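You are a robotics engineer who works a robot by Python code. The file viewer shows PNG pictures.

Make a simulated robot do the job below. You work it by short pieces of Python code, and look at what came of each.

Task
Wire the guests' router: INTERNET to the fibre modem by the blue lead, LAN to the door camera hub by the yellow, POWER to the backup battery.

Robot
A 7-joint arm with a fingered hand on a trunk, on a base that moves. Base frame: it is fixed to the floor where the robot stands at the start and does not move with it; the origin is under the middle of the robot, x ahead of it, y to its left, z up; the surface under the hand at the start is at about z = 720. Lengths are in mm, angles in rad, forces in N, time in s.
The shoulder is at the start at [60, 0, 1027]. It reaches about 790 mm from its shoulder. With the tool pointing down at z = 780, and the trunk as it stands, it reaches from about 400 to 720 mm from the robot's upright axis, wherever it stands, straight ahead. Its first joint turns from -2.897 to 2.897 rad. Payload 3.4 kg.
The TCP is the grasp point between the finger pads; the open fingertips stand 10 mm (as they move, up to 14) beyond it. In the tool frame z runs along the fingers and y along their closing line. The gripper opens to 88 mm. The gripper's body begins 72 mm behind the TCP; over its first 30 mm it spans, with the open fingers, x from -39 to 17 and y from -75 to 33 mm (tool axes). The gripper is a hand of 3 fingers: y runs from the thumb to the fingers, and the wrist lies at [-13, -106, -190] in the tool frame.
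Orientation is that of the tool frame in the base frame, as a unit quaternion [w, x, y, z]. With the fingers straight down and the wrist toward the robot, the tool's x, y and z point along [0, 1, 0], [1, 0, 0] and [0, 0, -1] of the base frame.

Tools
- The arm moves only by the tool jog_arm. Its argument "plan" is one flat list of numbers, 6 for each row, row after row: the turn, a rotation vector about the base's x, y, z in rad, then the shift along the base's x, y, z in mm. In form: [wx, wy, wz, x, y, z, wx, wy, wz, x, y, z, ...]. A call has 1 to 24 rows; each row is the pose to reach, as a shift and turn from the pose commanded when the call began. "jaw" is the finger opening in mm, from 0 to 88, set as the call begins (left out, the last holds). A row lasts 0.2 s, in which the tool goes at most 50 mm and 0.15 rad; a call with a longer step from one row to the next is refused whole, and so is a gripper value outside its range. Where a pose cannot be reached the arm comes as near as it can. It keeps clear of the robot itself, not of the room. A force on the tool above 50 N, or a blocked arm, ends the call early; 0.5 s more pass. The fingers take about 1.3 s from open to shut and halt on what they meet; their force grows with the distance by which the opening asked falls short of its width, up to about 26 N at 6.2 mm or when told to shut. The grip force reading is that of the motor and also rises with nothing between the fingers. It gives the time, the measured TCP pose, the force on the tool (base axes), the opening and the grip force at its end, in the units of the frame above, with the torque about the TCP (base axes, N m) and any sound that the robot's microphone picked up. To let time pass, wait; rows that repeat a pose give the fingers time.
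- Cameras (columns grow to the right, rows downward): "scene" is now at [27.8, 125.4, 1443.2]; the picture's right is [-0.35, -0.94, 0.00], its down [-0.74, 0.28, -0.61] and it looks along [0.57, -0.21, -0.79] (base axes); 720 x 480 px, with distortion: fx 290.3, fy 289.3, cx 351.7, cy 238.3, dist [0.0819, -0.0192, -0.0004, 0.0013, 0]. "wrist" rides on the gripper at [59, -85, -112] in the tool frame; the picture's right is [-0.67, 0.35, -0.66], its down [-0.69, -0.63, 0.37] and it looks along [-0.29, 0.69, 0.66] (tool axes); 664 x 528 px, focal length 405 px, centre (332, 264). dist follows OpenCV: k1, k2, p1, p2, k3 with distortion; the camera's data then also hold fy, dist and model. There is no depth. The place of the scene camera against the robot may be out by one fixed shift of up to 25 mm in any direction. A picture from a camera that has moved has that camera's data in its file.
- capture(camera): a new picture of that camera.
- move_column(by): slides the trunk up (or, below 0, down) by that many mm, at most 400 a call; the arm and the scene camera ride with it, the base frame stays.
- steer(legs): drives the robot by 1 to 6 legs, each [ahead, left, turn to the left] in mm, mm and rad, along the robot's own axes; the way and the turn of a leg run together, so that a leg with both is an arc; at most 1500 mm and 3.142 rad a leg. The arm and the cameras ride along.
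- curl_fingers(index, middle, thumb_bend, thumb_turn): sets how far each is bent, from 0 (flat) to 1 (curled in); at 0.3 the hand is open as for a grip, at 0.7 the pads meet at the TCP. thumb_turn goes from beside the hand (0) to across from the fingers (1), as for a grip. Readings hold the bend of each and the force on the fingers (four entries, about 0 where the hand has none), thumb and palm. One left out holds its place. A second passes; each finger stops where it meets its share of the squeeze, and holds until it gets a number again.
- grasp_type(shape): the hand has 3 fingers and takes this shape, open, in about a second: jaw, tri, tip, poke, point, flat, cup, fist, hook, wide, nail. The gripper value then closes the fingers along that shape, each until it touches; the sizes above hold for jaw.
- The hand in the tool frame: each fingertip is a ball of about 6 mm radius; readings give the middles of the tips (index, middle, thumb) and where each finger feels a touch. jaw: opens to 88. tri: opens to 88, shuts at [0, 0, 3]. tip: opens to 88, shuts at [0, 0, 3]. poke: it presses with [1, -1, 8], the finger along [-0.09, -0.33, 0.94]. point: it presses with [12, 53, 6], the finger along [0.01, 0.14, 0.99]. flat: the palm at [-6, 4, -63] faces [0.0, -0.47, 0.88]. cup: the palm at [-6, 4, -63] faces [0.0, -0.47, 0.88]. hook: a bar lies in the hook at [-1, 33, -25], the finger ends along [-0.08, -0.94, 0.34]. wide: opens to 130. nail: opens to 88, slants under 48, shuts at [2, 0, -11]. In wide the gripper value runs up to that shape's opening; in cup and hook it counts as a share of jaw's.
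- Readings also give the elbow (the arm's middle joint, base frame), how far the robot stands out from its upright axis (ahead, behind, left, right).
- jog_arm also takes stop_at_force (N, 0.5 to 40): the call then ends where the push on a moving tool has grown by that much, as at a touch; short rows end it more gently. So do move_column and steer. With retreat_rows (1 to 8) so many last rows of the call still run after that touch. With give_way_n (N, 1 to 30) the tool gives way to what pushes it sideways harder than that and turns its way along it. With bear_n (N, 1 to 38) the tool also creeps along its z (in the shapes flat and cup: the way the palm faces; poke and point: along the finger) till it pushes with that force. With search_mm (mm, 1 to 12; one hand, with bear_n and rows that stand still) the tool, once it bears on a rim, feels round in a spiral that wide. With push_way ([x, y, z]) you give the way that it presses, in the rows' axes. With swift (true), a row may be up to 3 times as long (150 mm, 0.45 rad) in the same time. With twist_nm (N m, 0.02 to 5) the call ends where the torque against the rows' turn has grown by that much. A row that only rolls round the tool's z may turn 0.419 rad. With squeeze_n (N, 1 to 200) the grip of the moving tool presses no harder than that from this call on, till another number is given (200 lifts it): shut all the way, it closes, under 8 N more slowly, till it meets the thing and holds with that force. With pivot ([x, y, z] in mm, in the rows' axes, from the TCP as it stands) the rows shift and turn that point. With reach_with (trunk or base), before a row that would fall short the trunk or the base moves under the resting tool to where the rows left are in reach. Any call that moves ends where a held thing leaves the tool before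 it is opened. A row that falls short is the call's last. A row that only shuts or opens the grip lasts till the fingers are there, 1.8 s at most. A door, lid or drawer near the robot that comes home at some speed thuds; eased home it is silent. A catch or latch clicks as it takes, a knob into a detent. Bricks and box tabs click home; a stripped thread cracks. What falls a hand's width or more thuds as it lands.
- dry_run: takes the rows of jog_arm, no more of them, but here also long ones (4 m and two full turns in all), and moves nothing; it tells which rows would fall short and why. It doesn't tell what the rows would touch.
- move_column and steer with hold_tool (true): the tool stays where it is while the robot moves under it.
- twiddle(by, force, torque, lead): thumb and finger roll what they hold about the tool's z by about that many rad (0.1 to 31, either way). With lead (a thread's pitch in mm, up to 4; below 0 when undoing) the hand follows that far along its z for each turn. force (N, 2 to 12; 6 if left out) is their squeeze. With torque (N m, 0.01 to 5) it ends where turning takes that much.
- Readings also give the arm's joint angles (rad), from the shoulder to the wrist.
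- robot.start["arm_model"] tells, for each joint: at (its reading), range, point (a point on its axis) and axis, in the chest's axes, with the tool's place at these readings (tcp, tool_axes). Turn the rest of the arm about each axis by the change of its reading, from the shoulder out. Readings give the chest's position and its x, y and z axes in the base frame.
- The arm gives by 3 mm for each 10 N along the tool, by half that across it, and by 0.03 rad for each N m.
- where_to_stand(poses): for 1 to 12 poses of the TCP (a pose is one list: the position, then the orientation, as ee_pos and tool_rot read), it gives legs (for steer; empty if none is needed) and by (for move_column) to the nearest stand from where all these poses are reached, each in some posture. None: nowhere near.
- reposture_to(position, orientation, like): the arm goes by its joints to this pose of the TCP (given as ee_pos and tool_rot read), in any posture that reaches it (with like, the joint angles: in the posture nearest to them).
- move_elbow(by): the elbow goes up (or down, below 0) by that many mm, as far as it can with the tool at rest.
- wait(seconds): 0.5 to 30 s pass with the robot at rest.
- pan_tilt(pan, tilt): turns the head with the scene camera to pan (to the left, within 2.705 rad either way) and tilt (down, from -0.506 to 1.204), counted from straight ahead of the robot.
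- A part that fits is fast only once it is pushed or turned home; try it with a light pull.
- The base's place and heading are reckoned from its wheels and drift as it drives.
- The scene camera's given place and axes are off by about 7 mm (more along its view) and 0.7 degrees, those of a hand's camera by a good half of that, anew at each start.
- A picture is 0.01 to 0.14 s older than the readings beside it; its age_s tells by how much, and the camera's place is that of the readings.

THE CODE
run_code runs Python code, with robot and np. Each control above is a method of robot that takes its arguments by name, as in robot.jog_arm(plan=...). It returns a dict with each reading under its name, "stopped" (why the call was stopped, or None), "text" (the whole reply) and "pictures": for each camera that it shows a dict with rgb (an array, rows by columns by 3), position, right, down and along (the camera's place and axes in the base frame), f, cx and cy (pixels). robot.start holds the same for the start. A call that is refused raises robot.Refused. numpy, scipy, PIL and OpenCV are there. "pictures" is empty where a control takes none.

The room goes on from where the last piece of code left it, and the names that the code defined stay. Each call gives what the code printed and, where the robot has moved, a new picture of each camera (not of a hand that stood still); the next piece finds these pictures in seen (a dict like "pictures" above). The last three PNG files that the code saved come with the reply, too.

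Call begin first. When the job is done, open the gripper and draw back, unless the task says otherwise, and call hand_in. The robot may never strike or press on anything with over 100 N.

Request:
begin()

```text
The code runs in /workdir/runs/start0.
t: 0.0
ee_pos: [441.2, -103.1, 1052.3]
tool_rot: [0.0, 0.707, 0.707, -0.001]
wrist_force: [-0.5, -0.2, -0.1]
moment: [-0.01, 0.02, 0.01]
grip_width: 87.8
gripper_force: 0.1
shape: jaw
bend: [0.3, 0.3, 0.3, 0.97]
finger forces: [0.0, 0.0, 0.0, 0.0, 0.0, 0.0]
fingertips: [[5.7, 49.5, 2.4], [-9.1, 49.8, 3.1], [-0.4, -49.9, 1.2]]
joint angles: [-0.033, -0.185, -0.386, 1.998, 0.229, 0.717, -0.496]
elbow: [44.2, -13.5, 1287.2]
trunk travel left (down, up): [-500.0, 90.0]
robot x, y, heading: [3.3, 0.4, 0.006]
stands out: [505.0, 245.0, 239.0, 237.0]
chest position: [-0.1, 0.0, 1025.4]
chest axes: [[1.0, 0.0, 0.0006], [0.0, 1.0, -0.0004], [-0.0006, 0.0004, 1.0]]
head pan, tilt: [-0.358, 0.918]
at 0 s; pictures: scene, wrist
```

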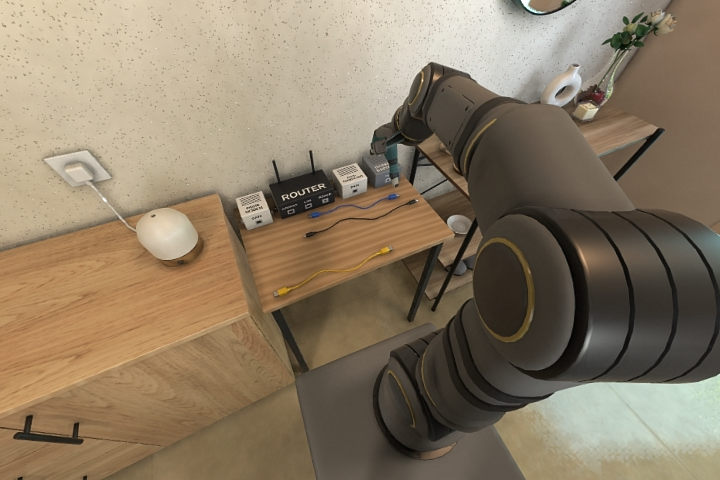

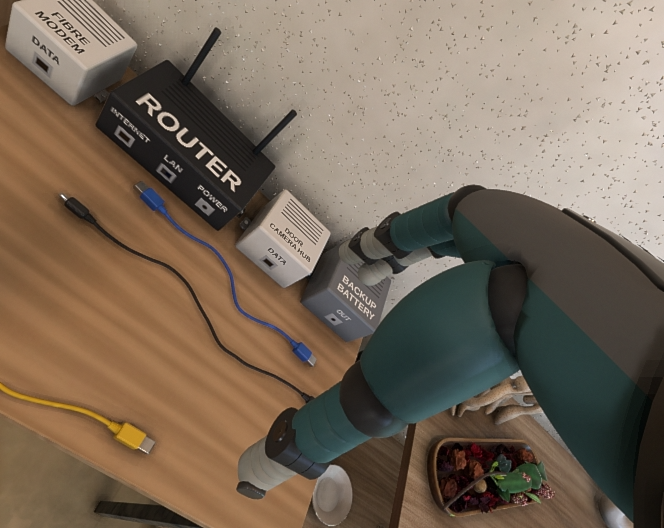

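```python
import json
s=robot.start
for k,v in s.items():
    if k!='pictures': print(k, v)
for c,p in s['pictures'].items():
    print(c,{k:(v if k!='rgb' else v.shape) for k,v in p.items()})
from PIL import Image
im=Image.fromarray(s['pictures']['scene']['rgb']).crop((220,130,470,320)).resize((1250,950),Image.LANCZOS); im.save('a.png')
im=Image.fromarray(s['pictures']['wrist']['rgb']).resize((1328,1056),Image.LANCZOS); im.save('b.png')
print([m for m in dir(robot) if not m.startswith('_')])
```

```text
stopped None
text t: 0.0
ee_pos: [441.2, -103.1, 1052.3]
tool_rot: [0.0, 0.707, 0.707, -0.001]
wrist_force: [-0.5, -0.2, -0.1]
moment: [-0.01, 0.02, 0.01]
grip_width: 87.8
gripper_force: 0.1
shape: jaw
bend: [0.3, 0.3, 0.3, 0.97]
finger forces: [0.0, 0.0, 0.0, 0.0, 0.0, 0.0]
fingertips: [[5.7, 49.5, 2.4], [-9.1, 49.8, 3.1], [-0.4, -49.9, 1.2]]
joint angles: [-0.033, -0.185, -0.386, 1.998, 0.229, 0.717, -0.496]
elbow: [44.2, -13.5, 1287.2]
trunk travel left (down, up): [-500.0, 90.0]
robot x, y, heading: [3.3, 0.4, 0.006]
stands out: [505.0, 245.0, 239.0, 237.0]
chest position: [-0.1, 0.0, 1025.4]
chest axes: [[1.0, 0.0, 0.0006], [0.0, 1.0, -0.0004], [-0.0006, 0.0004, 1.0]]
head pan, tilt: [-0.358, 0.918]
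t 0.0
ee_pos [441.2, -103.1, 1052.3]
tool_rot [0.0, 0.707, 0.707, -0.001]
wrist_force [-0.5, -0.2, -0.1]
moment [-0.01, 0.02, 0.01]
grip_width 87.8
gripper_force 0.1
shape jaw
bend [0.3, 0.3, 0.3, 0.97]
finger forces [0.0, 0.0, 0.0, 0.0, 0.0, 0.0]
fingertips [[5.7, 49.5, 2.4], [-9.1, 49.8, 3.1], [-0.4, -49.9, 1.2]]
joint angles [-0.033, -0.185, -0.386, 1.998, 0.229, 0.717, -0.496]
elbow [44.2, -13.5, 1287.2]
trunk travel left (down, up) [-500.0, 90.0]
robot x, y, heading [3.3, 0.4, 0.006]
stands out [505.0, 245.0, 239.0, 237.0]
chest position [-0.1, 0.0, 1025.4]
chest axes [[1.0, 0.0, 0.0006], [0.0, 1.0, -0.0004], [-0.0006, 0.0004, 1.0]]
head pan, tilt [-0.358, 0.918]
arm_model {'at': [-0.03246, -0.18448, -0.38572, 1.99875, 0.22864, 0.71785, -0.49532], 'range': [[-2.86234, 2.86234], [-1.46608, 2.05949], [-2.56563, 2.56563], [0.03491, 2.56563], [-2.86234, 2.86234], [-2.00713, 2.00713], [-3.00197, 3.00197]], 'point': [[60.5, -0.3, -153.2], [60.6, -0.4, 0.3], [46.3, -0.9, 77.1], [44.6, -13.9, 262.1], [143.0, -50.1, 269.9], [336.3, -116.1, 216.3], [378.4, -116.1, 160.4]], 'axis': [[-0.0006, 0.0004, -1.0], [-0.0324, 0.9995, 0.0004], [-0.1828, -0.0063, 0.9831], [0.3395, 0.938, 0.0692], [0.9153, -0.3126, -0.2539], [0.3798, 0.8797, 0.2861], [0.6013, 0.0002, -0.799]], 'slides': [False, False, False, False, False, False, False], 'tcp': [442.1, -103.4, 26.4], 'tool_axes': [[0.0001, 1.0, 0.0003], [1.0, -0.0001, -0.0006], [-0.0006, 0.0003, -1.0]]}
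scene {'position': array([  27.8,  125.4, 1443.2]), 'right': array([-3.507e-01, -9.365e-01,  2.000e-04]), 'down': array([-0.7438,  0.2784, -0.6076]), 'along': array([ 0.569 , -0.2132, -0.7943]), 'f': 290.3, 'cx': 351.7, 'cy': 238.3, 'fy': 289.3, 'dist': array([ 0.0819, -0.0192, -0.0004,  0.0013,  0.    ]), 'model': 'radial', 'age_s': 0.041, 'rgb': (480, 720, 3)}
wrist {'position': array([ 354.8,  -42.5, 1165. ]), 'right': array([ 0.347 , -0.6695,  0.6567]), 'down': array([-0.6286, -0.6857, -0.3669]), 'along': array([ 0.696 , -0.2856, -0.6588]), 'f': 405.3, 'cx': 332.0, 'cy': 264.0, 'age_s': 0.025, 'rgb': (528, 664, 3)}
['Refused', 'start']
at 0 s; pictures: a.png, b.png
```

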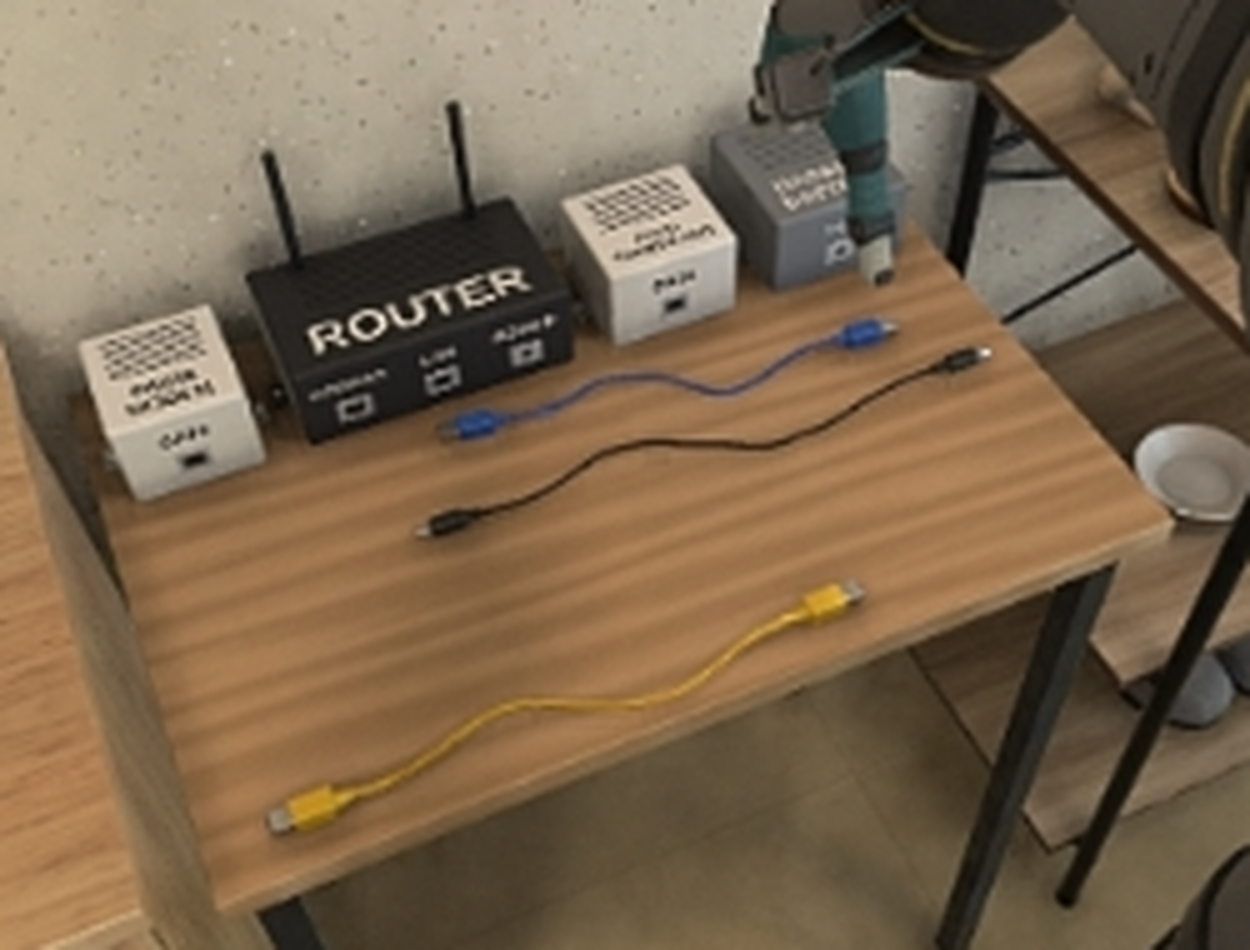

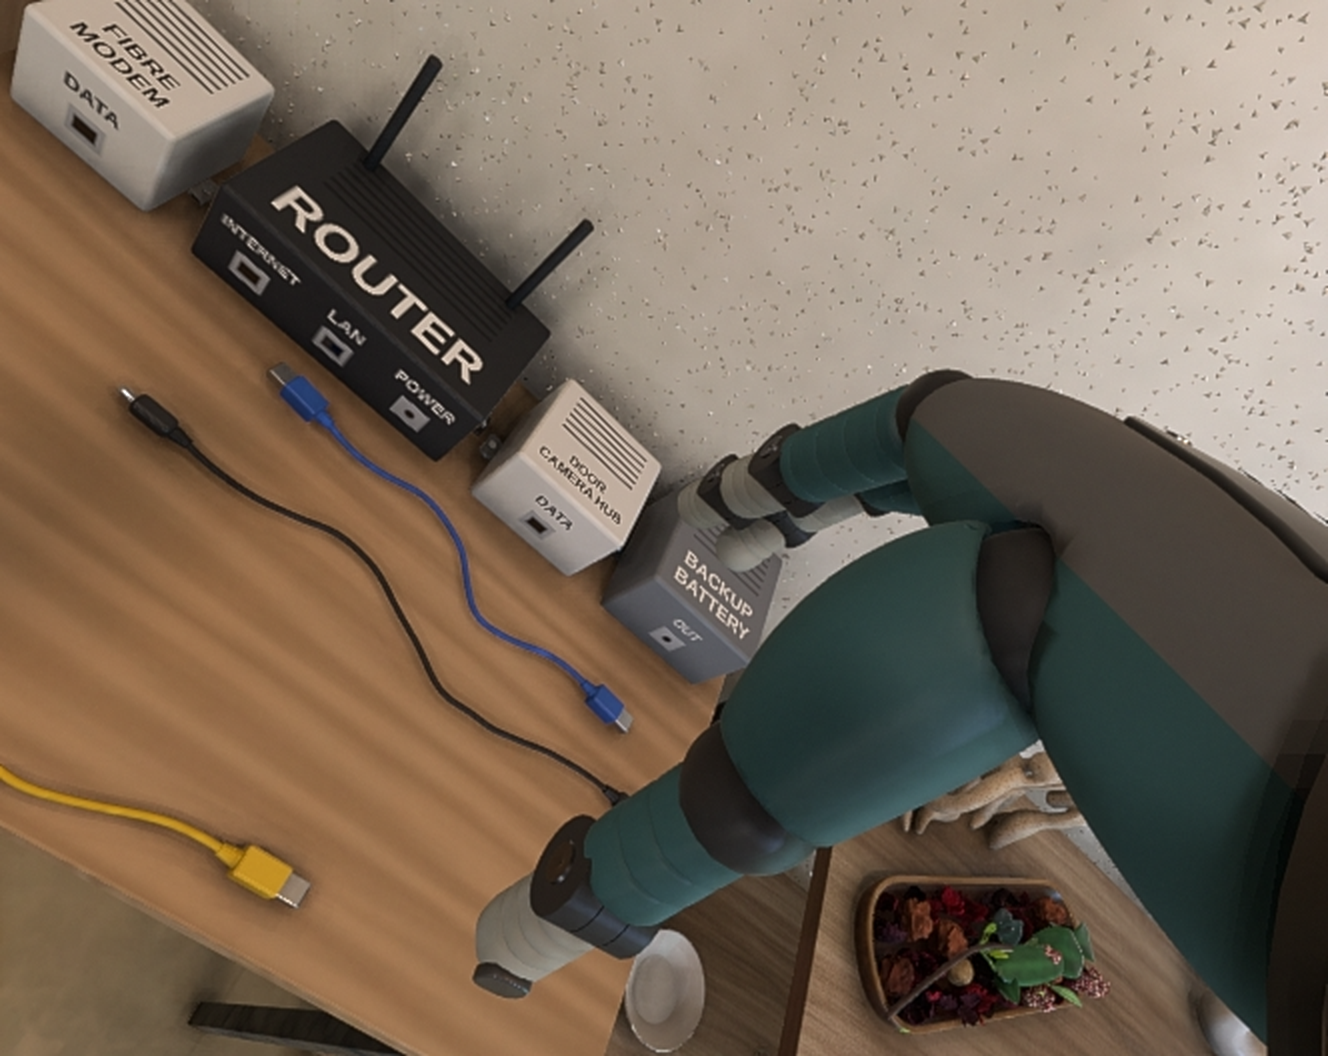

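```python
import cv2, pickle
from scipy.spatial.transform import Rotation as Rot
from PIL import ImageDraw
np.set_printoptions(precision=2,suppress=True,linewidth=150)
def ray(p,u,v):
    if 'dist' in p and p['dist'] is not None:
        K=np.array([[p['f'],0,p['cx']],[0,p.get('fy',p['f']),p['cy']],[0,0,1]])
        x,y=cv2.undistortPoints(np.array([[[u,v]]],float),K,np.array(p['dist']))[0,0]
    else:
        x,y=(u-p['cx'])/p['f'],(v-p['cy'])/p['f']
    d=x*np.array(p['right'])+y*np.array(p['down'])+np.array(p['along'])
    return np.array(p['position'],float),d/np.linalg.norm(d)
def onz(p,u,v,z):
    o,d=ray(p,u,v); return o+d*(z-o[2])/d[2]
def onx(p,u,v,x):
    o,d=ray(p,u,v); return o+d*(x-o[0])/d[0]
def proj(p,X):
    X=np.array(X,float)-p['position']
    c=np.array([X@p['right'],X@p['down'],X@p['along']])
    x,y=c[0]/c[2],c[1]/c[2]
    if 'dist' in p and p['dist'] is not None:
        k1,k2,p1,p2,k3=p['dist']; r2=x*x+y*y; g=1+k1*r2+k2*r2*r2+k3*r2**3
        x,y=x*g+2*p1*x*y+p2*(r2+2*x*x),y*g+p1*(r2+2*y*y)+2*p2*x*y
    return np.array([p['cx']+p['f']*x,p['cy']+p.get('fy',p['f'])*y])
def tri(obs):
    A=np.zeros((3,3));b=np.zeros(3);rs=[]
    for p,u,v in obs:
        o,d=ray(p,u,v);M=np.eye(3)-np.outer(d,d);A+=M;b+=M@o;rs.append((o,M))
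    X=np.linalg.solve(A,b)
    return X,[round(float(np.linalg.norm(M@(X-o))),1) for o,M in rs]
S0=robot.start['pictures']['scene'];W0=robot.start['pictures']['wrist']
def sc(u,v): return (S0,220+u/5-0.5,130+v/5-0.5)
def wr(u,v): return (W0,u/2-.5,v/2-.5)
pts={'modem':((194,460),(85,129)),'inet':((355,408),(248,272)),'lan':((442,378),(333,346)),'pow':((526,352),(410,413)),'hub':((675,304),(538,524)),'bat':((840,250),(667,638)),
'blueL':((476,425),(303,398)),'blueR':((864,332),(605,705)),'blkL':((450,522),(153,415)),'yelR':((825,600),(260,872)),'routerBL':((311,444),(192,252)),'routerBR':((574,360),(438,461)),'antL':((269,153),(434,58)),'antR':((453,103),(589,222))}
for k,(a,b) in pts.items():
    print(k,*tri([sc(*a),wr(*b)]), onz(*sc(*a),725), onz(*wr(*b),725))
for k,a in {'yelL':(315,806),'blkR':(960,360),'tFR':(1172,522),'tFL':(218,908),'tBL':(72,398),'tBR':(910,222)}.items(): print(k,onz(*sc(*a),722))
```

```text
modem [684.56 188.75 753.49] [0.5, 0.5] [712.41 191.53 725.  ] [706.71 204.43 725.  ]
inet [687.19  85.61 758.76] [1.3, 1.3] [721.54  83.98 725.  ] [713.07  95.56 725.  ]
lan [689.72  26.96 761.56] [2.2, 2.2] [728.29  22.26 725.  ] [717.13  32.18 725.  ]
pow [690.67 -30.23 764.59] [2.1, 2.1] [732.17 -38.71 725.  ] [721.14 -29.98 725.  ]
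hub [ 679.88 -130.04  784.56] [1.7, 1.7] [ 740.83 -152.32  725.  ] [ 728.8  -144.75  725.  ]
bat [ 643.39 -222.87  832.06] [1.4, 1.4] [ 751.34 -285.73  725.  ] [ 736.14 -278.82  725.  ]
blueL [655.57  16.   748.98] [1.2, 1.2] [678.75  12.65 725.  ] [671.51  18.71 725.  ]
blueR [ 606.52 -226.18  793.73] [2.0, 2.0] [ 667.8  -265.76  725.  ] [ 653.23 -257.69  725.  ]
blkL [585.64  53.08 748.6 ] [0.6, 0.6] [605.22  50.89 725.  ] [598.15  58.12 725.  ]
yelR [ 444.3  -128.86  763.86] [1.7, 1.7] [ 467.52 -145.17  725.  ] [ 453.67 -135.44  725.  ]
routerBL [689.73 117.92 733.92] [1.5, 1.5] [700.04 118.28 725.  ] [694.81 120.41 725.  ]
routerBR [695.23 -63.09 742.42] [1.2, 1.2] [713.26 -67.37 725.  ] [707.89 -64.5  725.  ]
antL [786.65  92.93 883.81] [2.3, 2.3] [1007.08   83.06  725.  ] [1024.    168.63  725.  ]
antR [802.68 -24.95 879.15] [2.6, 2.6] [1019.89  -67.65  725.  ] [1037.06  -14.6   725.  ]
yelL [441.35 172.37 722.  ]
blkR [ 622.2  -317.18  722.  ]
tFR [ 448.55 -373.83  722.  ]
tFL [401.34 231.39 722.  ]
tBL [798.03 257.69 722.  ]
tBR [ 764.03 -349.1   722.  ]
at 0 s; pictures: none, as the robot has not moved
```

```python
for z in (0,100,200,300,400):
    print(z,onz(S0,296,377,z),onz(S0,432,323,z),'| sideboard foot',onz(S0,295,381,z),' leg R',onz(S0,411,320,z), 'legL',onz(S0,305,371,z))
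for z in (750,800,850,900): print(z,onz(S0,248,313,z),onz(S0,219,194,z),onz(S0,0,420,z))
def Rz(a): return Rot.from_rotvec([0,0,a]).as_matrix()
R0=np.array([[0,1,0],[1,0,0],[0,0,-1.]]).T
def q_of(R):
    x,y,z,w=Rot.from_matrix(R).as_quat(); return [float(w),float(x),float(y),float(z)]
def R_of(q): return Rot.from_quat([q[1],q[2],q[3],q[0]]).as_matrix()
RA=Rz(np.pi/2)@R0
print(RA)
poses=[[685,192,752]+q_of(RA),[685,-265,752]+q_of(RA),[685,28,752]+q_of(RA),[450,-135,728]+q_of(R0),[450,170,728]+q_of(R0),[650,-258,728]+q_of(R0)]
for ps in (poses[:1],poses[1:2],poses[2:3],poses[3:4],poses[4:5],poses[5:6],poses):
    print(robot.where_to_stand(poses=ps)['text'])
im=Image.fromarray(S0['rgb']).crop((200,250,500,480)).resize((1200,920),Image.LANCZOS); im.save('a.png')
```

```text
0 [408.67 251.62   0.  ] [ 412.11 -452.33    0.  ] | sideboard foot [394.44 259.53   0.  ]  leg R [ 461.95 -360.49    0.  ] legL [418.2  207.54   0.  ]
100 [382.28 242.88 100.  ] [ 385.48 -412.3   100.  ] | sideboard foot [369.04 250.24 100.  ]  leg R [ 431.86 -326.83  100.  ] legL [391.15 201.85 100.  ]
200 [355.89 234.13 200.  ] [ 358.85 -372.27  200.  ] | sideboard foot [343.63 240.94 200.  ]  leg R [ 401.78 -293.16  200.  ] legL [364.09 196.16 200.  ]
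300 [329.5  225.38 300.  ] [ 332.22 -332.23  300.  ] | sideboard foot [318.23 231.65 300.  ]  leg R [ 371.7  -259.49  300.  ] legL [337.04 190.47 300.  ]
400 [303.11 216.64 400.  ] [ 305.59 -292.2   400.  ] | sideboard foot [292.82 222.36 400.  ]  leg R [ 341.62 -225.82  400.  ] legL [309.99 184.78 400.  ]
750 [395.26 262.68 750.  ] [855.03 289.43 750.  ] [347.66 730.54 750.  ]
800 [368.75 252.78 800.  ] [795.36 277.6  800.  ] [324.59 686.9  800.  ]
850 [342.25 242.88 850.  ] [735.69 265.76 850.  ] [301.52 643.25 850.  ]
900 [315.74 232.98 900.  ] [676.03 253.93 900.  ] [278.45 599.6  900.  ]
[[-1.  0.  0.]
 [ 0.  1.  0.]
 [ 0.  0. -1.]]
legs: [[225.0, -75.0, 0.0]]
by: 0.0
legs: [[300.0, -75.0, 0.0]]
by: 0.0
legs: [[225.0, -75.0, 0.0]]
by: 0.0
legs: []
by: 0.0
legs: []
by: 0.0
legs: [[150.0, 0.0, 0.0]]
by: 0.0
legs: None
by: None
at 0 s; pictures: scene, wrist, a.png
```

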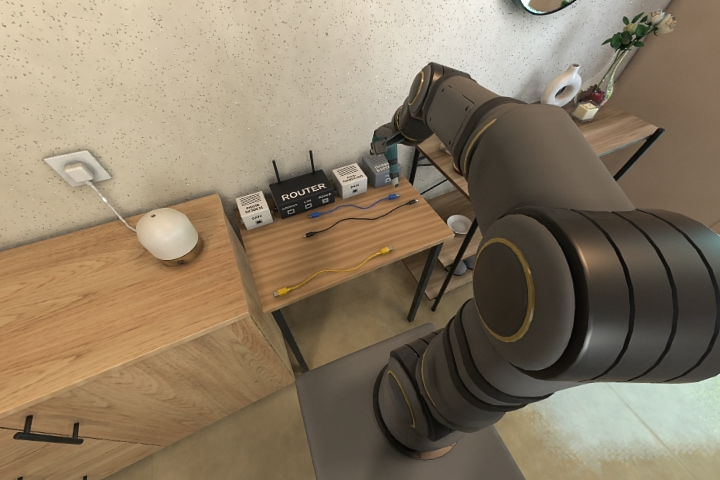

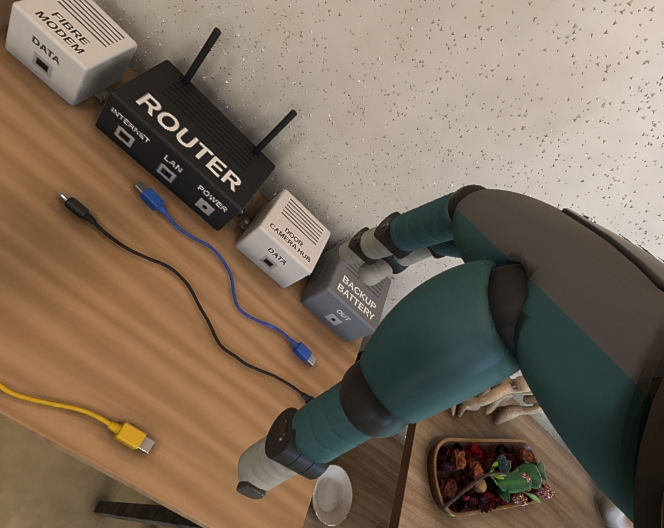

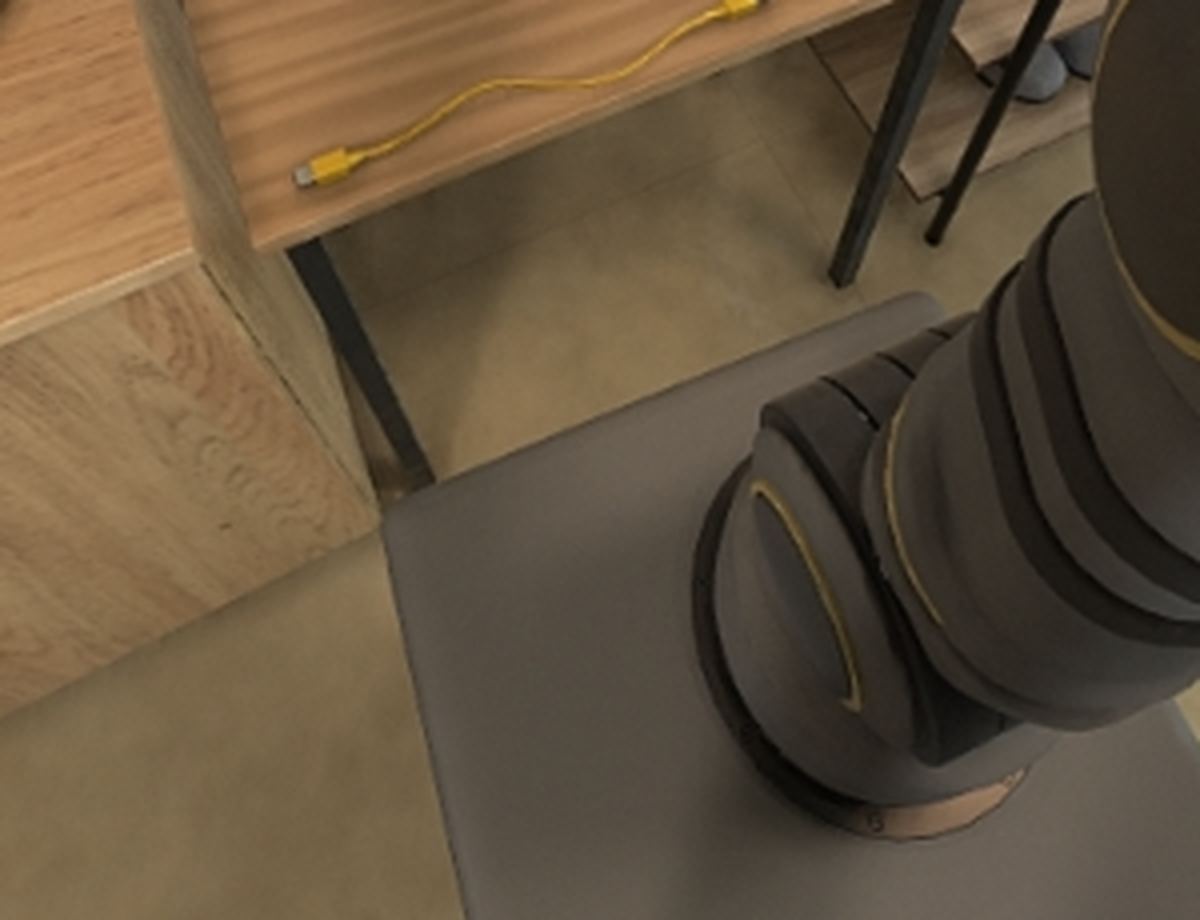

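```python
AM=robot.start['arm_model']
q0=np.array(AM['at']);RNG=np.array(AM['range']);PT=np.array(AM['point']);AX=np.array(AM['axis']);AX/=np.linalg.norm(AX,axis=1)[:,None]
def fk(q,full=False):
    R=np.eye(3);t=np.zeros(3);ps=[];axs=[]
    for i in range(7):
        ps.append(R@PT[i]+t);axs.append(R@AX[i])
        Ri=Rot.from_rotvec(AX[i]*(q[i]-q0[i])).as_matrix();ti=PT[i]-Ri@PT[i]
        t=R@ti+t;R=R@Ri
    p=R@np.array(AM['tcp'])+t;Rt=R@np.array(AM['tool_axes']).T
    return (p,Rt,np.array(ps),np.array(axs)) if full else (p,Rt)
from scipy.optimize import least_squares
def ik(p,R,chest,qi):
    def f(q):
        a,b=fk(q);return np.r_[(a+chest-p),200*Rot.from_matrix(b@R.T).as_rotvec(),0.3*(q-qi)]
    s=least_squares(f,np.clip(qi,RNG[:,0]+.02,RNG[:,1]-.02),bounds=(RNG[:,0]+.01,RNG[:,1]-.01));return s.x,np.linalg.norm(s.fun[:6])
LAST=dict(robot.start);PICS=[]
CMD=[np.array(LAST['ee_pos'],float),R_of(LAST['tool_rot'])]
def upd(r):
    global LAST
    if 'ee_pos' in r: LAST=r
    return r
def cur(): return np.array(LAST['ee_pos'],float),R_of(LAST['tool_rot'])
def show(r,extra=()):
    print('t',r.get('t'),'pos',r.get('ee_pos'),'q',r.get('tool_rot'),'F',r.get('wrist_force'),'M',r.get('moment'),'w',r.get('grip_width'),'gf',r.get('gripper_force'),'stop',r.get('stopped'))
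    for k in extra: print('  ',k,r.get(k))
    known=('t:','ee_pos','tool_rot','wrist_force','moment','grip_width','gripper_force','shape','bend','finger forces','fingertips','joint angles','elbow','trunk travel','robot x','stands out','chest','head pan')
    for l in r['text'].split('\n'):
        if not l.startswith(known): print('   >',l)
def rows_to(p,R,step=40,astep=0.12,frm=None):
    p0,Rc=frm if frm is not None else cur()
    w=Rot.from_matrix(R@Rc.T).as_rotvec();d=np.array(p,float)-p0
    n=int(max(1,np.ceil(np.linalg.norm(d)/step),np.ceil(np.linalg.norm(w)/astep)))
    return [np.r_[w*k/n,d*k/n] for k in range(1,n+1)]
def flat(rows): return [float(x) for r in rows for x in r]
def goto(p,R=None,step=40,astep=0.12,hold=1,quiet=False,**kw):
    if R is None: R=cur()[1]
    while True:
        rows=rows_to(p,R,step,astep)
        more=len(rows)+hold>24
        rows=rows[:22] if more else rows+[rows[-1]]*hold
        r=upd(robot.jog_arm(plan=flat(rows),**kw))
        if not more or r['stopped']: break
    if not quiet or r['stopped']: show(r)
    return r
def dry(p,R):
    return robot.dry_run(plan=flat(rows_to(p,R,100,0.3)))['text']
def snap(cam='wrist'):
    r=robot.capture(camera=cam);upd(r);p=dict(r['pictures'][cam]);p['ee']=cur();p['cam']=cam;PICS.append(p);return p
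def zoom(p,box,k=4,name='a.png',grid=20,gamma=1.0):
    x0,y0,x1,y1=[int(round(b)) for b in box]
    a=p['rgb'] if gamma==1 else (255*(p['rgb']/255.)**gamma).astype(np.uint8)
    im=Image.fromarray(a).crop((x0,y0,x1,y1)).resize(((x1-x0)*k,(y1-y0)*k),Image.BICUBIC)
    d=ImageDraw.Draw(im)
    if grid:
        for x in range(-(-x0//grid)*grid,x1,grid):
            X=(x-x0+.5)*k;d.line([X,0,X,8],fill='red');d.text((X+2,8),str(x),fill='red')
        for y in range(-(-y0//grid)*grid,y1,grid):
            Y=(y-y0+.5)*k;d.line([0,Y,8,Y],fill='red');d.text((10,Y-5),str(y),fill='red')
    if name: im.save(name)
    return im
r=robot.capture(camera='wrist');print(r['text']);print(r.keys())
def Ry(a): return Rot.from_rotvec([0,a,0]).as_matrix()
def Rx(a): return Rot.from_rotvec([a,0,0]).as_matrix()
for tilt in (0,.3,.5):
  for base in ((150,-100),(120,-100),(150,-140)):
    for y in (192,28,-265):
        q,e=ik(np.array([685,y,752]),Ry(-tilt)@RA,np.array([base[0],base[1],980]),q0);print(tilt,base,y,q,round(e,1))
```

```text
taken
dict_keys(['stopped', 'text', 'taken', 'pictures'])
0 (150, -100) 192 [-0.19  1.07  0.32  1.1   0.45  0.83 -1.54] 0.0
0 (150, -100) 28 [ 0.17  0.94  0.32  1.35  0.5   0.92 -1.86] 0.0
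0 (150, -100) -265 [ 0.55  1.25  0.11  0.72  0.45  1.51 -2.17] 0.0
0 (120, -100) 192 [-0.24  1.2   0.24  0.82  0.47  0.97 -1.51] 0.0
0 (120, -100) 28 [ 0.11  1.04  0.27  1.14  0.49  1.02 -1.81] 0.0
0 (120, -100) -265 [ 0.47  1.5  -0.06  0.24  0.63  1.69 -2.07] 6.6
0 (150, -140) 192 [-0.29  1.14  0.29  0.96  0.45  0.85 -1.45] 0.0
0 (150, -140) 28 [ 0.09  0.95  0.33  1.33  0.49  0.88 -1.79] 0.0
0 (150, -140) -265 [ 0.51  1.13  0.15  0.94  0.45  1.38 -2.16] 0.0
0.3 (150, -100) 192 [ 0.03  0.97  0.62  1.47  0.15  0.36 -1.56] 0.0
0.3 (150, -100) 28 [ 0.5   0.9   0.71  1.68  0.28  0.48 -1.98] 0.0
0.3 (150, -100) -265 [ 0.71  1.01  0.24  1.2   0.53  1.15 -2.51] 0.0
0.3 (120, -100) 192 [-0.05  1.03  0.52  1.29  0.26  0.46 -1.64] 0.0
0.3 (120, -100) 28 [ 0.38  0.93  0.59  1.52  0.37  0.57 -2.02] 0.0
0.3 (120, -100) -265 [ 0.65  1.12  0.22  0.99  0.53  1.22 -2.44] 0.0
0.3 (150, -140) 192 [-0.12  1.    0.55  1.36  0.17  0.37 -1.49] 0.0
0.3 (150, -140) 28 [ 0.42  0.92  0.73  1.66  0.21  0.43 -1.86] 0.0
0.3 (150, -140) -265 [ 0.68  0.94  0.28  1.35  0.55  1.04 -2.5 ] 0.0
0.5 (150, -100) 192 [ 0.12  0.96  0.73  1.65 -0.3   0.08 -1.28] 0.0
0.5 (150, -100) 28 [ 0.74  1.02  0.98  1.86 -0.24  0.21 -1.74] 0.0
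0.5 (150, -100) -265 [ 0.85  0.95  0.36  1.4   0.62  0.97 -2.77] 0.0
0.5 (120, -100) 192 [ 0.09  1.03  0.72  1.49 -0.18  0.16 -1.43] 0.0
0.5 (120, -100) 28 [ 0.66  1.05  0.92  1.71 -0.11  0.28 -1.85] 0.0
0.5 (120, -100) -265 [ 0.78  1.04  0.34  1.23  0.6   1.01 -2.69] 0.0
0.5 (150, -140) 192 [-0.05  0.97  0.64  1.54 -0.25  0.09 -1.23] 0.0
0.5 (150, -140) 28 [ 0.61  1.    0.94  1.84 -0.3   0.16 -1.59] 0.0
0.5 (150, -140) -265 [ 0.85  0.9   0.43  1.53  0.63  0.86 -2.75] 0.0
at 0 s; pictures: none, as the robot has not moved
```

```python
def snap(cam='wrist'):
    r=robot.capture(camera=cam);p=dict(r['pictures'][cam]);p['ee']=cur();p['cam']=cam;PICS.append(p);return p
def Rx(a): return Rot.from_rotvec([a,0,0]).as_matrix()
r=goto([450,-100,850],R0)
A1=snap()
print({k:v for k,v in A1.items() if k!='rgb'})
r=goto([440,-135,790],R0)
A2=snap()
print(r['joint angles'],r['chest position'])
zoom(A1,(0,0,664,528),2,'a.png',40)
```

```text
t 2.5 pos [450.5, -100.0, 851.9] q [0.001, 0.707, 0.707, 0.0] F [-0.1, 0.5, 1.3] M [-0.02, 0.01, 0.02] w 87.9 gf 0.0 stop None
   > joints allow a turn about the tool's z of: [6.283, -3.491]
{'position': array([364.8, -40.8, 964.7]), 'right': array([ 0.35, -0.67,  0.66]), 'down': array([-0.63, -0.68, -0.37]), 'along': array([ 0.69, -0.29, -0.66]), 'f': 405.3, 'cx': 332.0, 'cy': 264.0, 'age_s': 0.03, 'ee': (array([ 450.5, -100. ,  851.9]), array([[ 0.,  1.,  0.],
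       [ 1.,  0., -0.],
       [-0.,  0., -1.]])), 'cam': 'wrist'}
t 3.4 pos [442.4, -136.8, 790.9] q [0.001, 0.706, 0.708, 0.0] F [-0.1, -0.3, -0.4] M [-0.05, -0.01, -0.02] w 87.9 gf 0.1 stop None
   > joints allow a turn about the tool's z of: [6.283, -3.316]
[0.155, 0.49, -0.353, 2.225, 1.95, 0.445, -2.272] [0.2, -0.1, 1025.5]
at 3 s; pictures: scene, wrist, a.png
```

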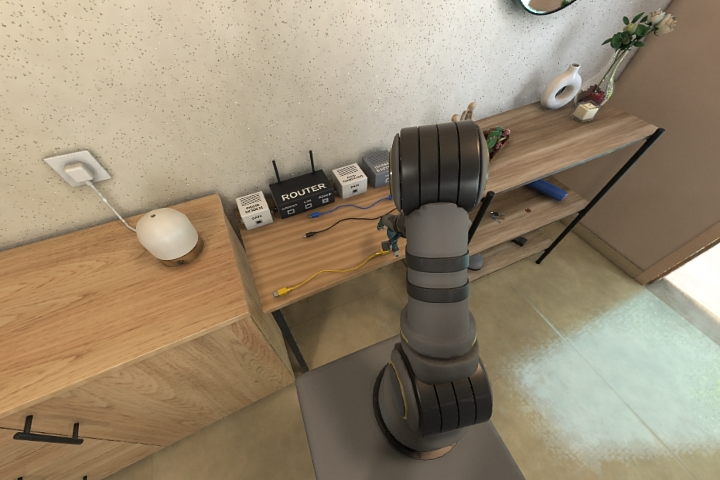

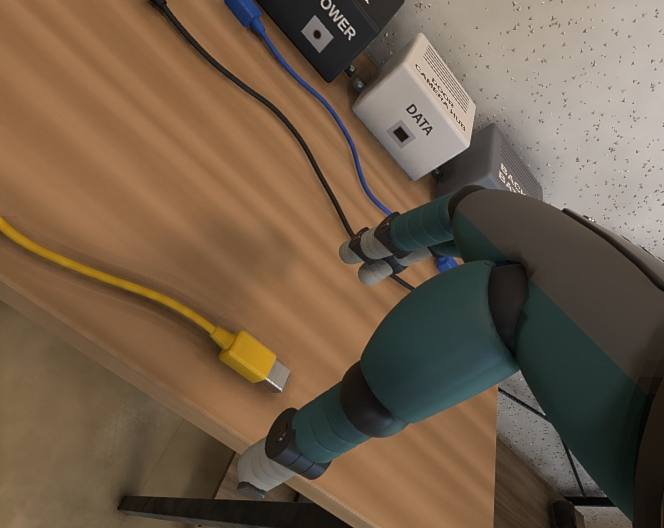

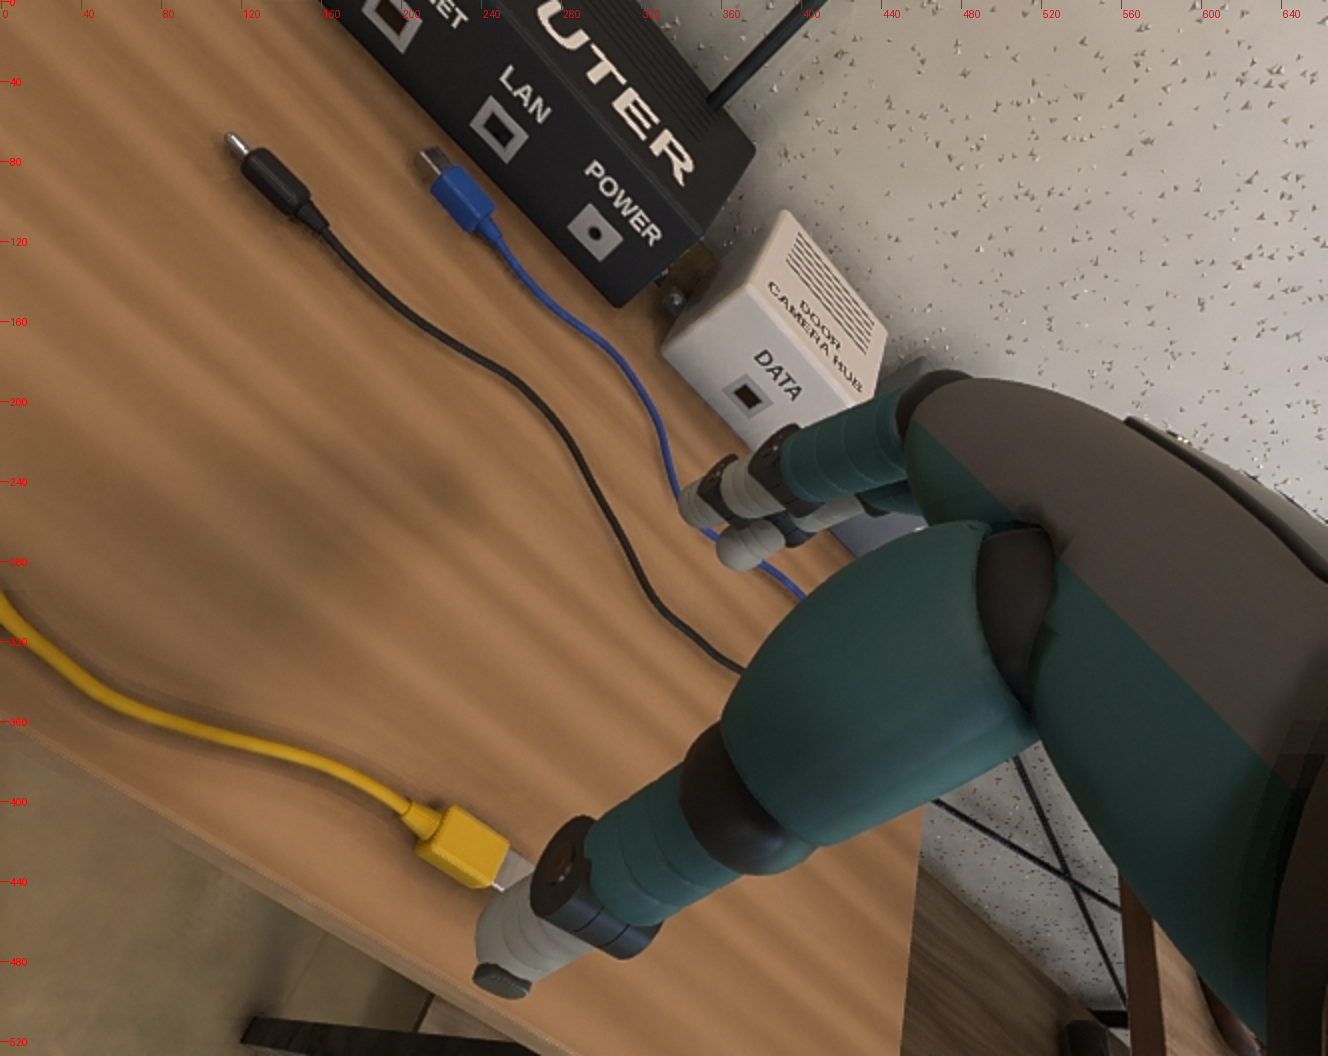

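```python
zoom(A2,(200,310,310,410),10,'a.png',10)
zoom(A2,(290,0,440,160),7,'b.png',10)
zoom(A1,(100,0,330,150),5,'c.png',10)
```

```text
at 3 s; pictures: a.png, b.png, c.png
```

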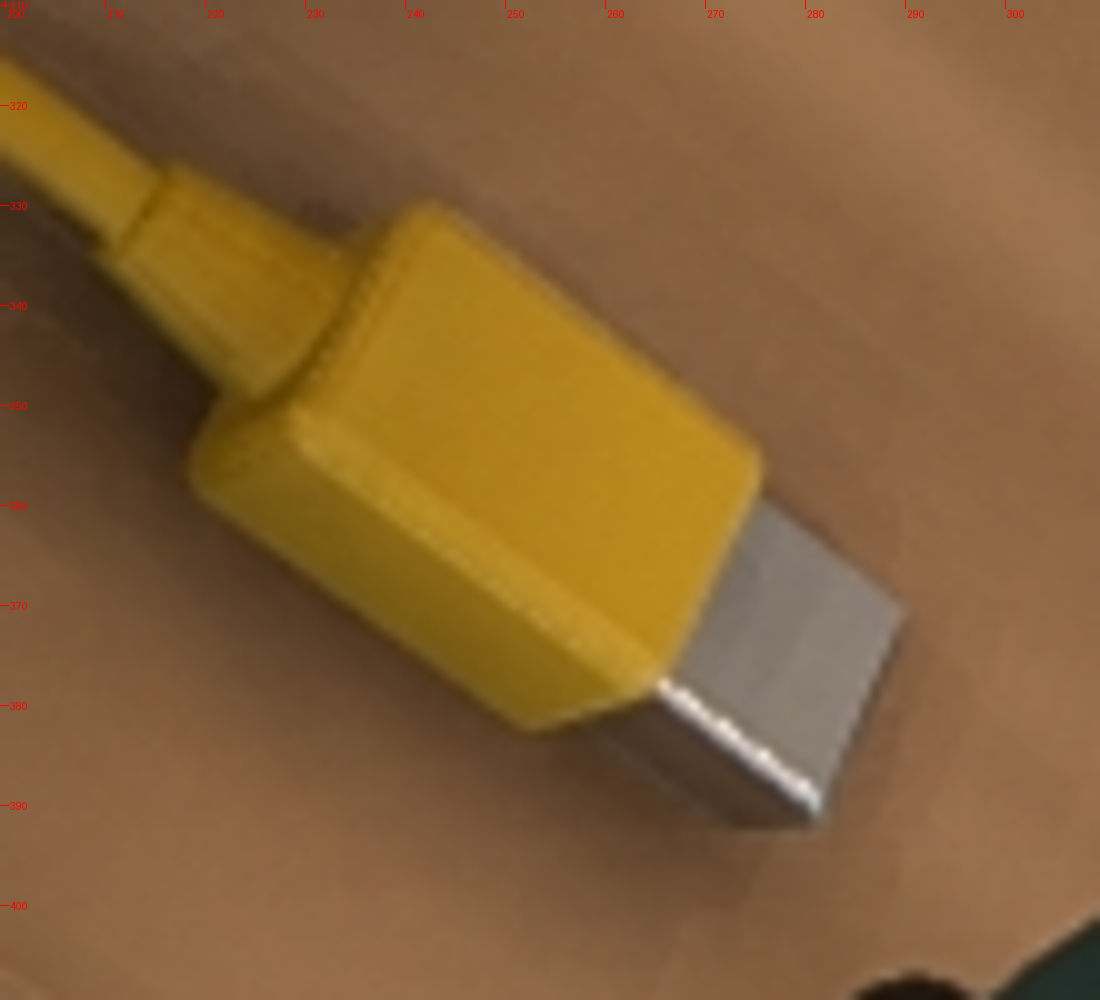

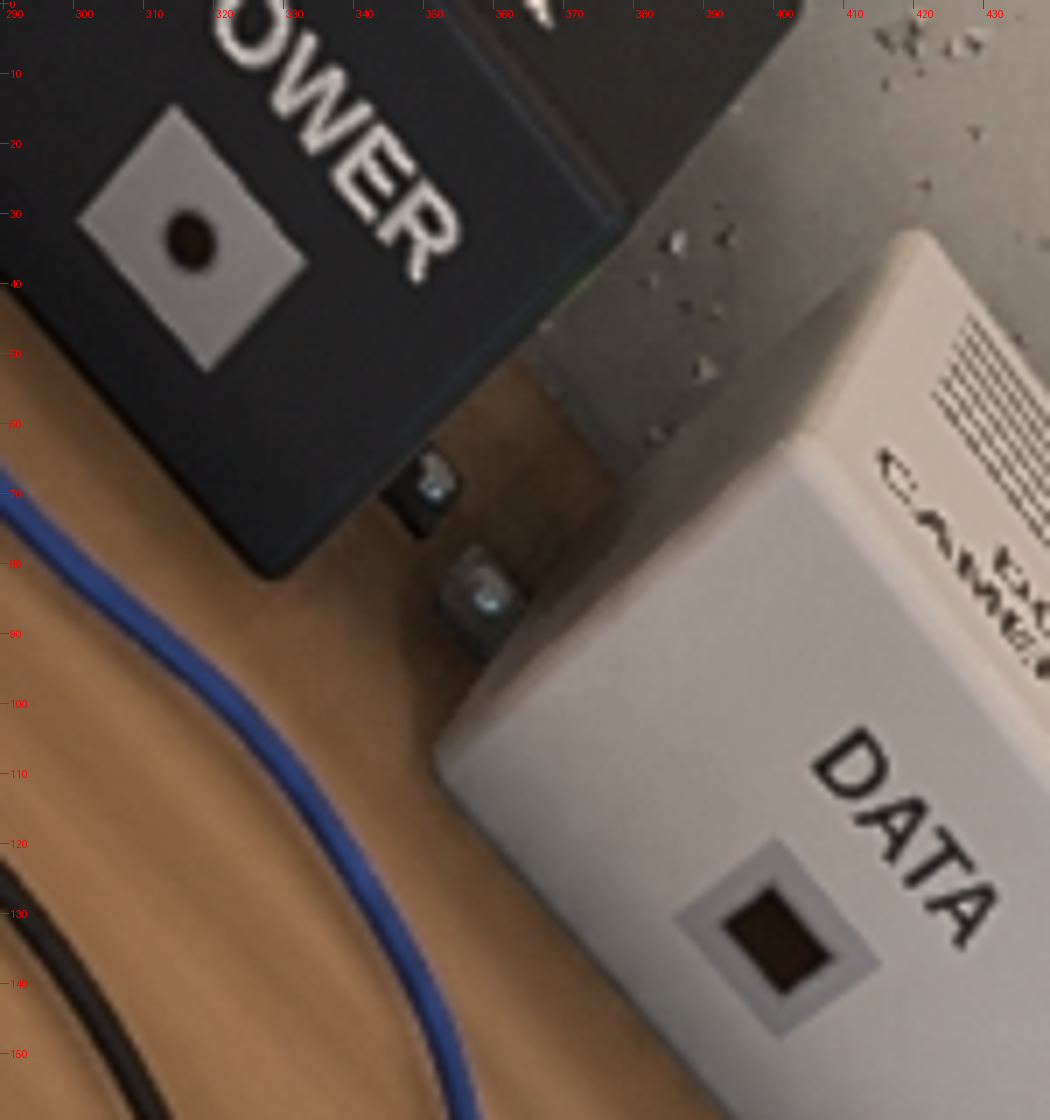

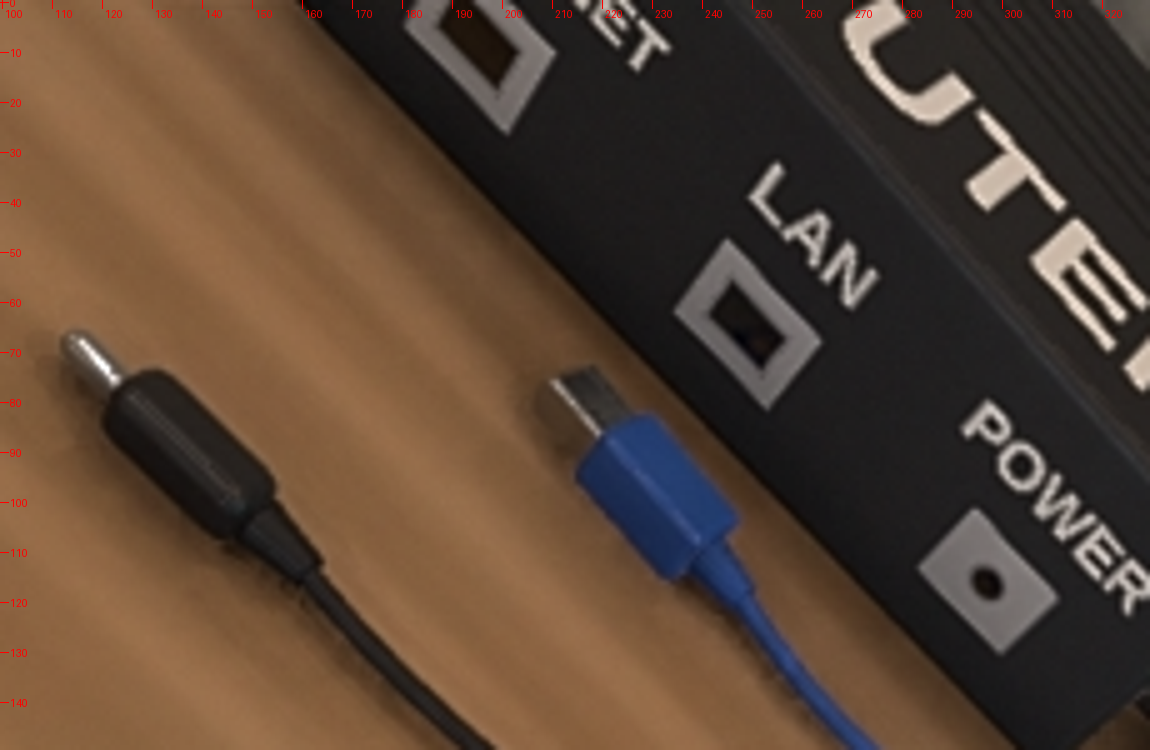

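```python
r=goto([450,-50,880],R0)
r=upd(robot.steer(legs=[[0,-100,0],[130,0,0]]));show(r,['robot x, y, heading','stands out','chest position','joint angles'])
Sx=snap('scene')
zoom(Sx,(180,130,540,400),3,'a.png',20)
```

```text
t 4.8 pos [450.6, -48.7, 879.1] q [0.002, 0.707, 0.707, -0.001] F [-0.5, 0.1, 0.7] M [0.0, 0.01, -0.01] w 87.9 gf 0.0 stop None
   > joints allow a turn about the tool's z of: [0.0, -3.491]
t 6.9 pos [578.4, -148.8, 878.9] q [0.001, 0.706, 0.709, 0.0] F [0.0, -0.3, -0.1] M [0.0, -0.02, 0.0] w 87.9 gf 0.0 stop None
   robot x, y, heading [128.4, -105.6, 0.006]
   stands out [514.0, 263.0, 243.0, 242.0]
   chest position [128.6, -102.2, 1026.8]
   joint angles [-0.068, 0.113, -0.288, 2.321, 1.134, 0.173, -1.286]
at 7 s; pictures: scene, wrist, a.png
```

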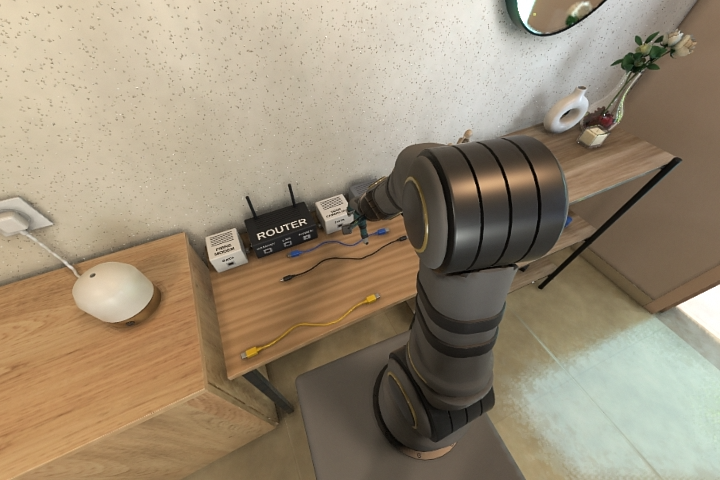

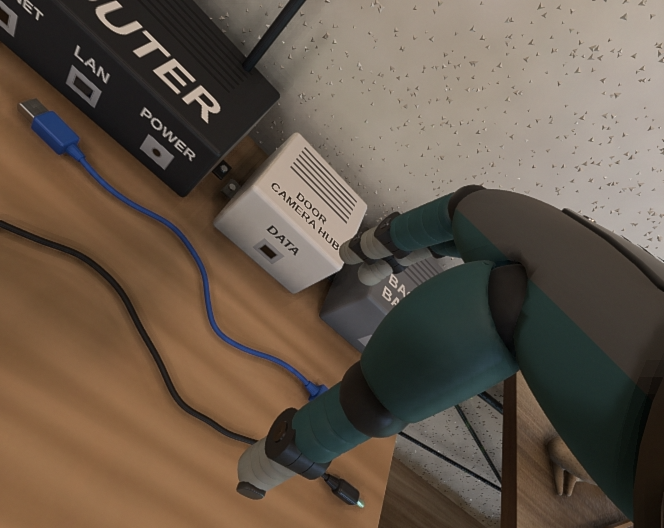

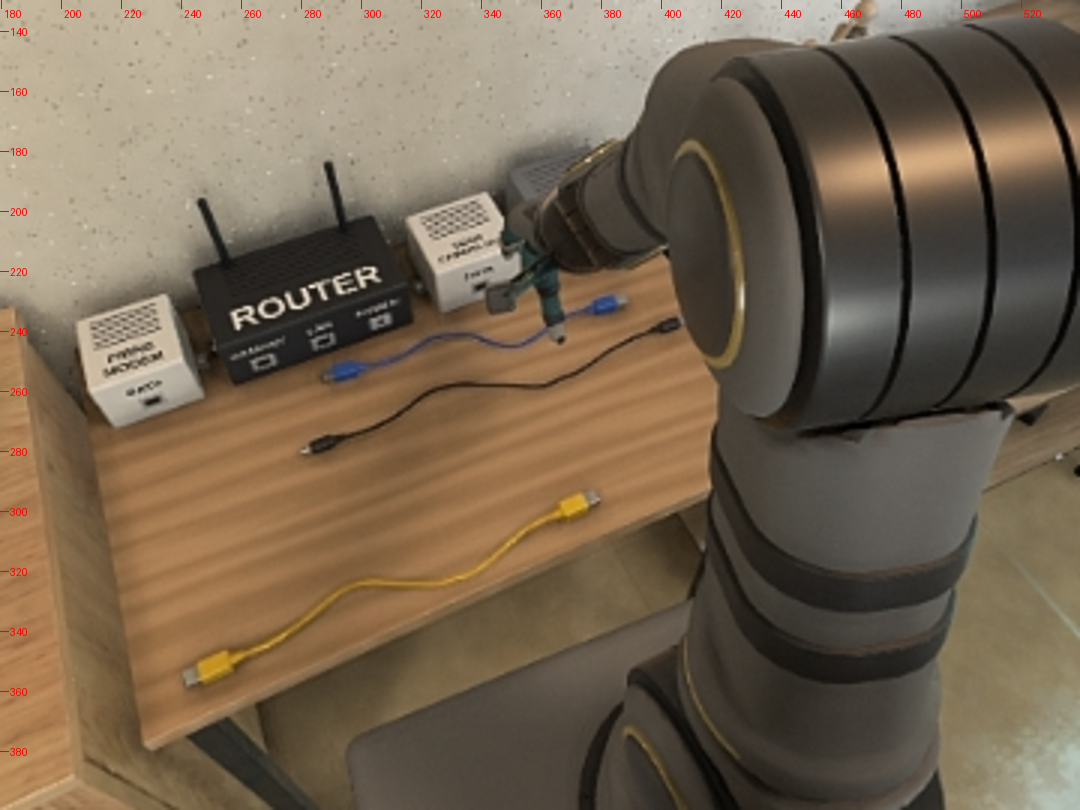

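```python
CAL=[]
def view(p,yaw,tilt=0,roll=0):
    R=Ry(-tilt)@Rx(roll)@Rz(yaw)@R0
    r=goto(p,R,quiet=True,hold=2);P=snap();P['q']=r['joint angles'];CAL.append(P)
    print(len(CAL)-1,r['ee_pos'],np.array(r['ee_pos'])-p,np.round(Rot.from_matrix(cur()[1]@R.T).as_rotvec(),3).tolist(),r['joint angles'],r['chest position'],r['stopped'])
    return P
view([600,-40,840],0)
view([620,40,810],0.4)
view([620,110,820],0.8)
view([630,20,820],1.57,0.3)
view([630,-80,820],1.57,0.3)
view([630,-180,820],1.2,0.3)
def sheet(ps,name,cols=3,k=1):
    W,H=664,528;rows=-(-len(ps)//cols)
    im=Image.new('RGB',(W*cols,H*rows))
    for i,p in enumerate(ps): im.paste(Image.fromarray(p['rgb']),(W*(i%cols),H*(i//cols)))
    im.save(name)
sheet(CAL,'a.png')
```

```text
0 [599.3, -37.6, 838.9] [-0.7  2.4 -1.1] [-0.003, 0.0, 0.003] [0.105, 0.295, 0.279, 2.265, 1.26, -0.173, -1.173] [129.1, -102.2, 1026.4] None
1 [621.5, 39.9, 809.9] [ 1.5 -0.1 -0.1] [0.003, 0.008, -0.006] [0.12, 0.522, 0.403, 2.072, 0.901, -0.079, -1.138] [129.3, -101.3, 1025.2] None
2 [622.4, 107.5, 822.3] [ 2.4 -2.5  2.3] [0.002, -0.001, 0.002] [0.03, 0.588, 0.405, 1.911, 0.724, 0.152, -1.239] [129.3, -101.2, 1025.2] None
3 [628.3, 17.8, 820.9] [-1.7 -2.2  0.9] [-0.001, -0.005, 0.003] [0.583, 0.728, 0.726, 1.876, 0.469, 0.471, -2.128] [129.4, -101.5, 1025.5] None
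4 [628.7, -80.2, 818.3] [-1.3 -0.2 -1.7] [0.006, 0.005, -0.0] [0.766, 0.745, 0.667, 1.82, 0.45, 0.658, -2.283] [128.7, -103.0, 1027.4] None
5 [630.8, -177.3, 821.2] [0.8 2.7 1.2] [-0.002, 0.002, -0.004] [1.031, 0.768, 0.681, 1.836, 0.599, 0.616, -2.307] [128.6, -103.1, 1027.4] None
at 15 s; pictures: scene, wrist, a.png
```

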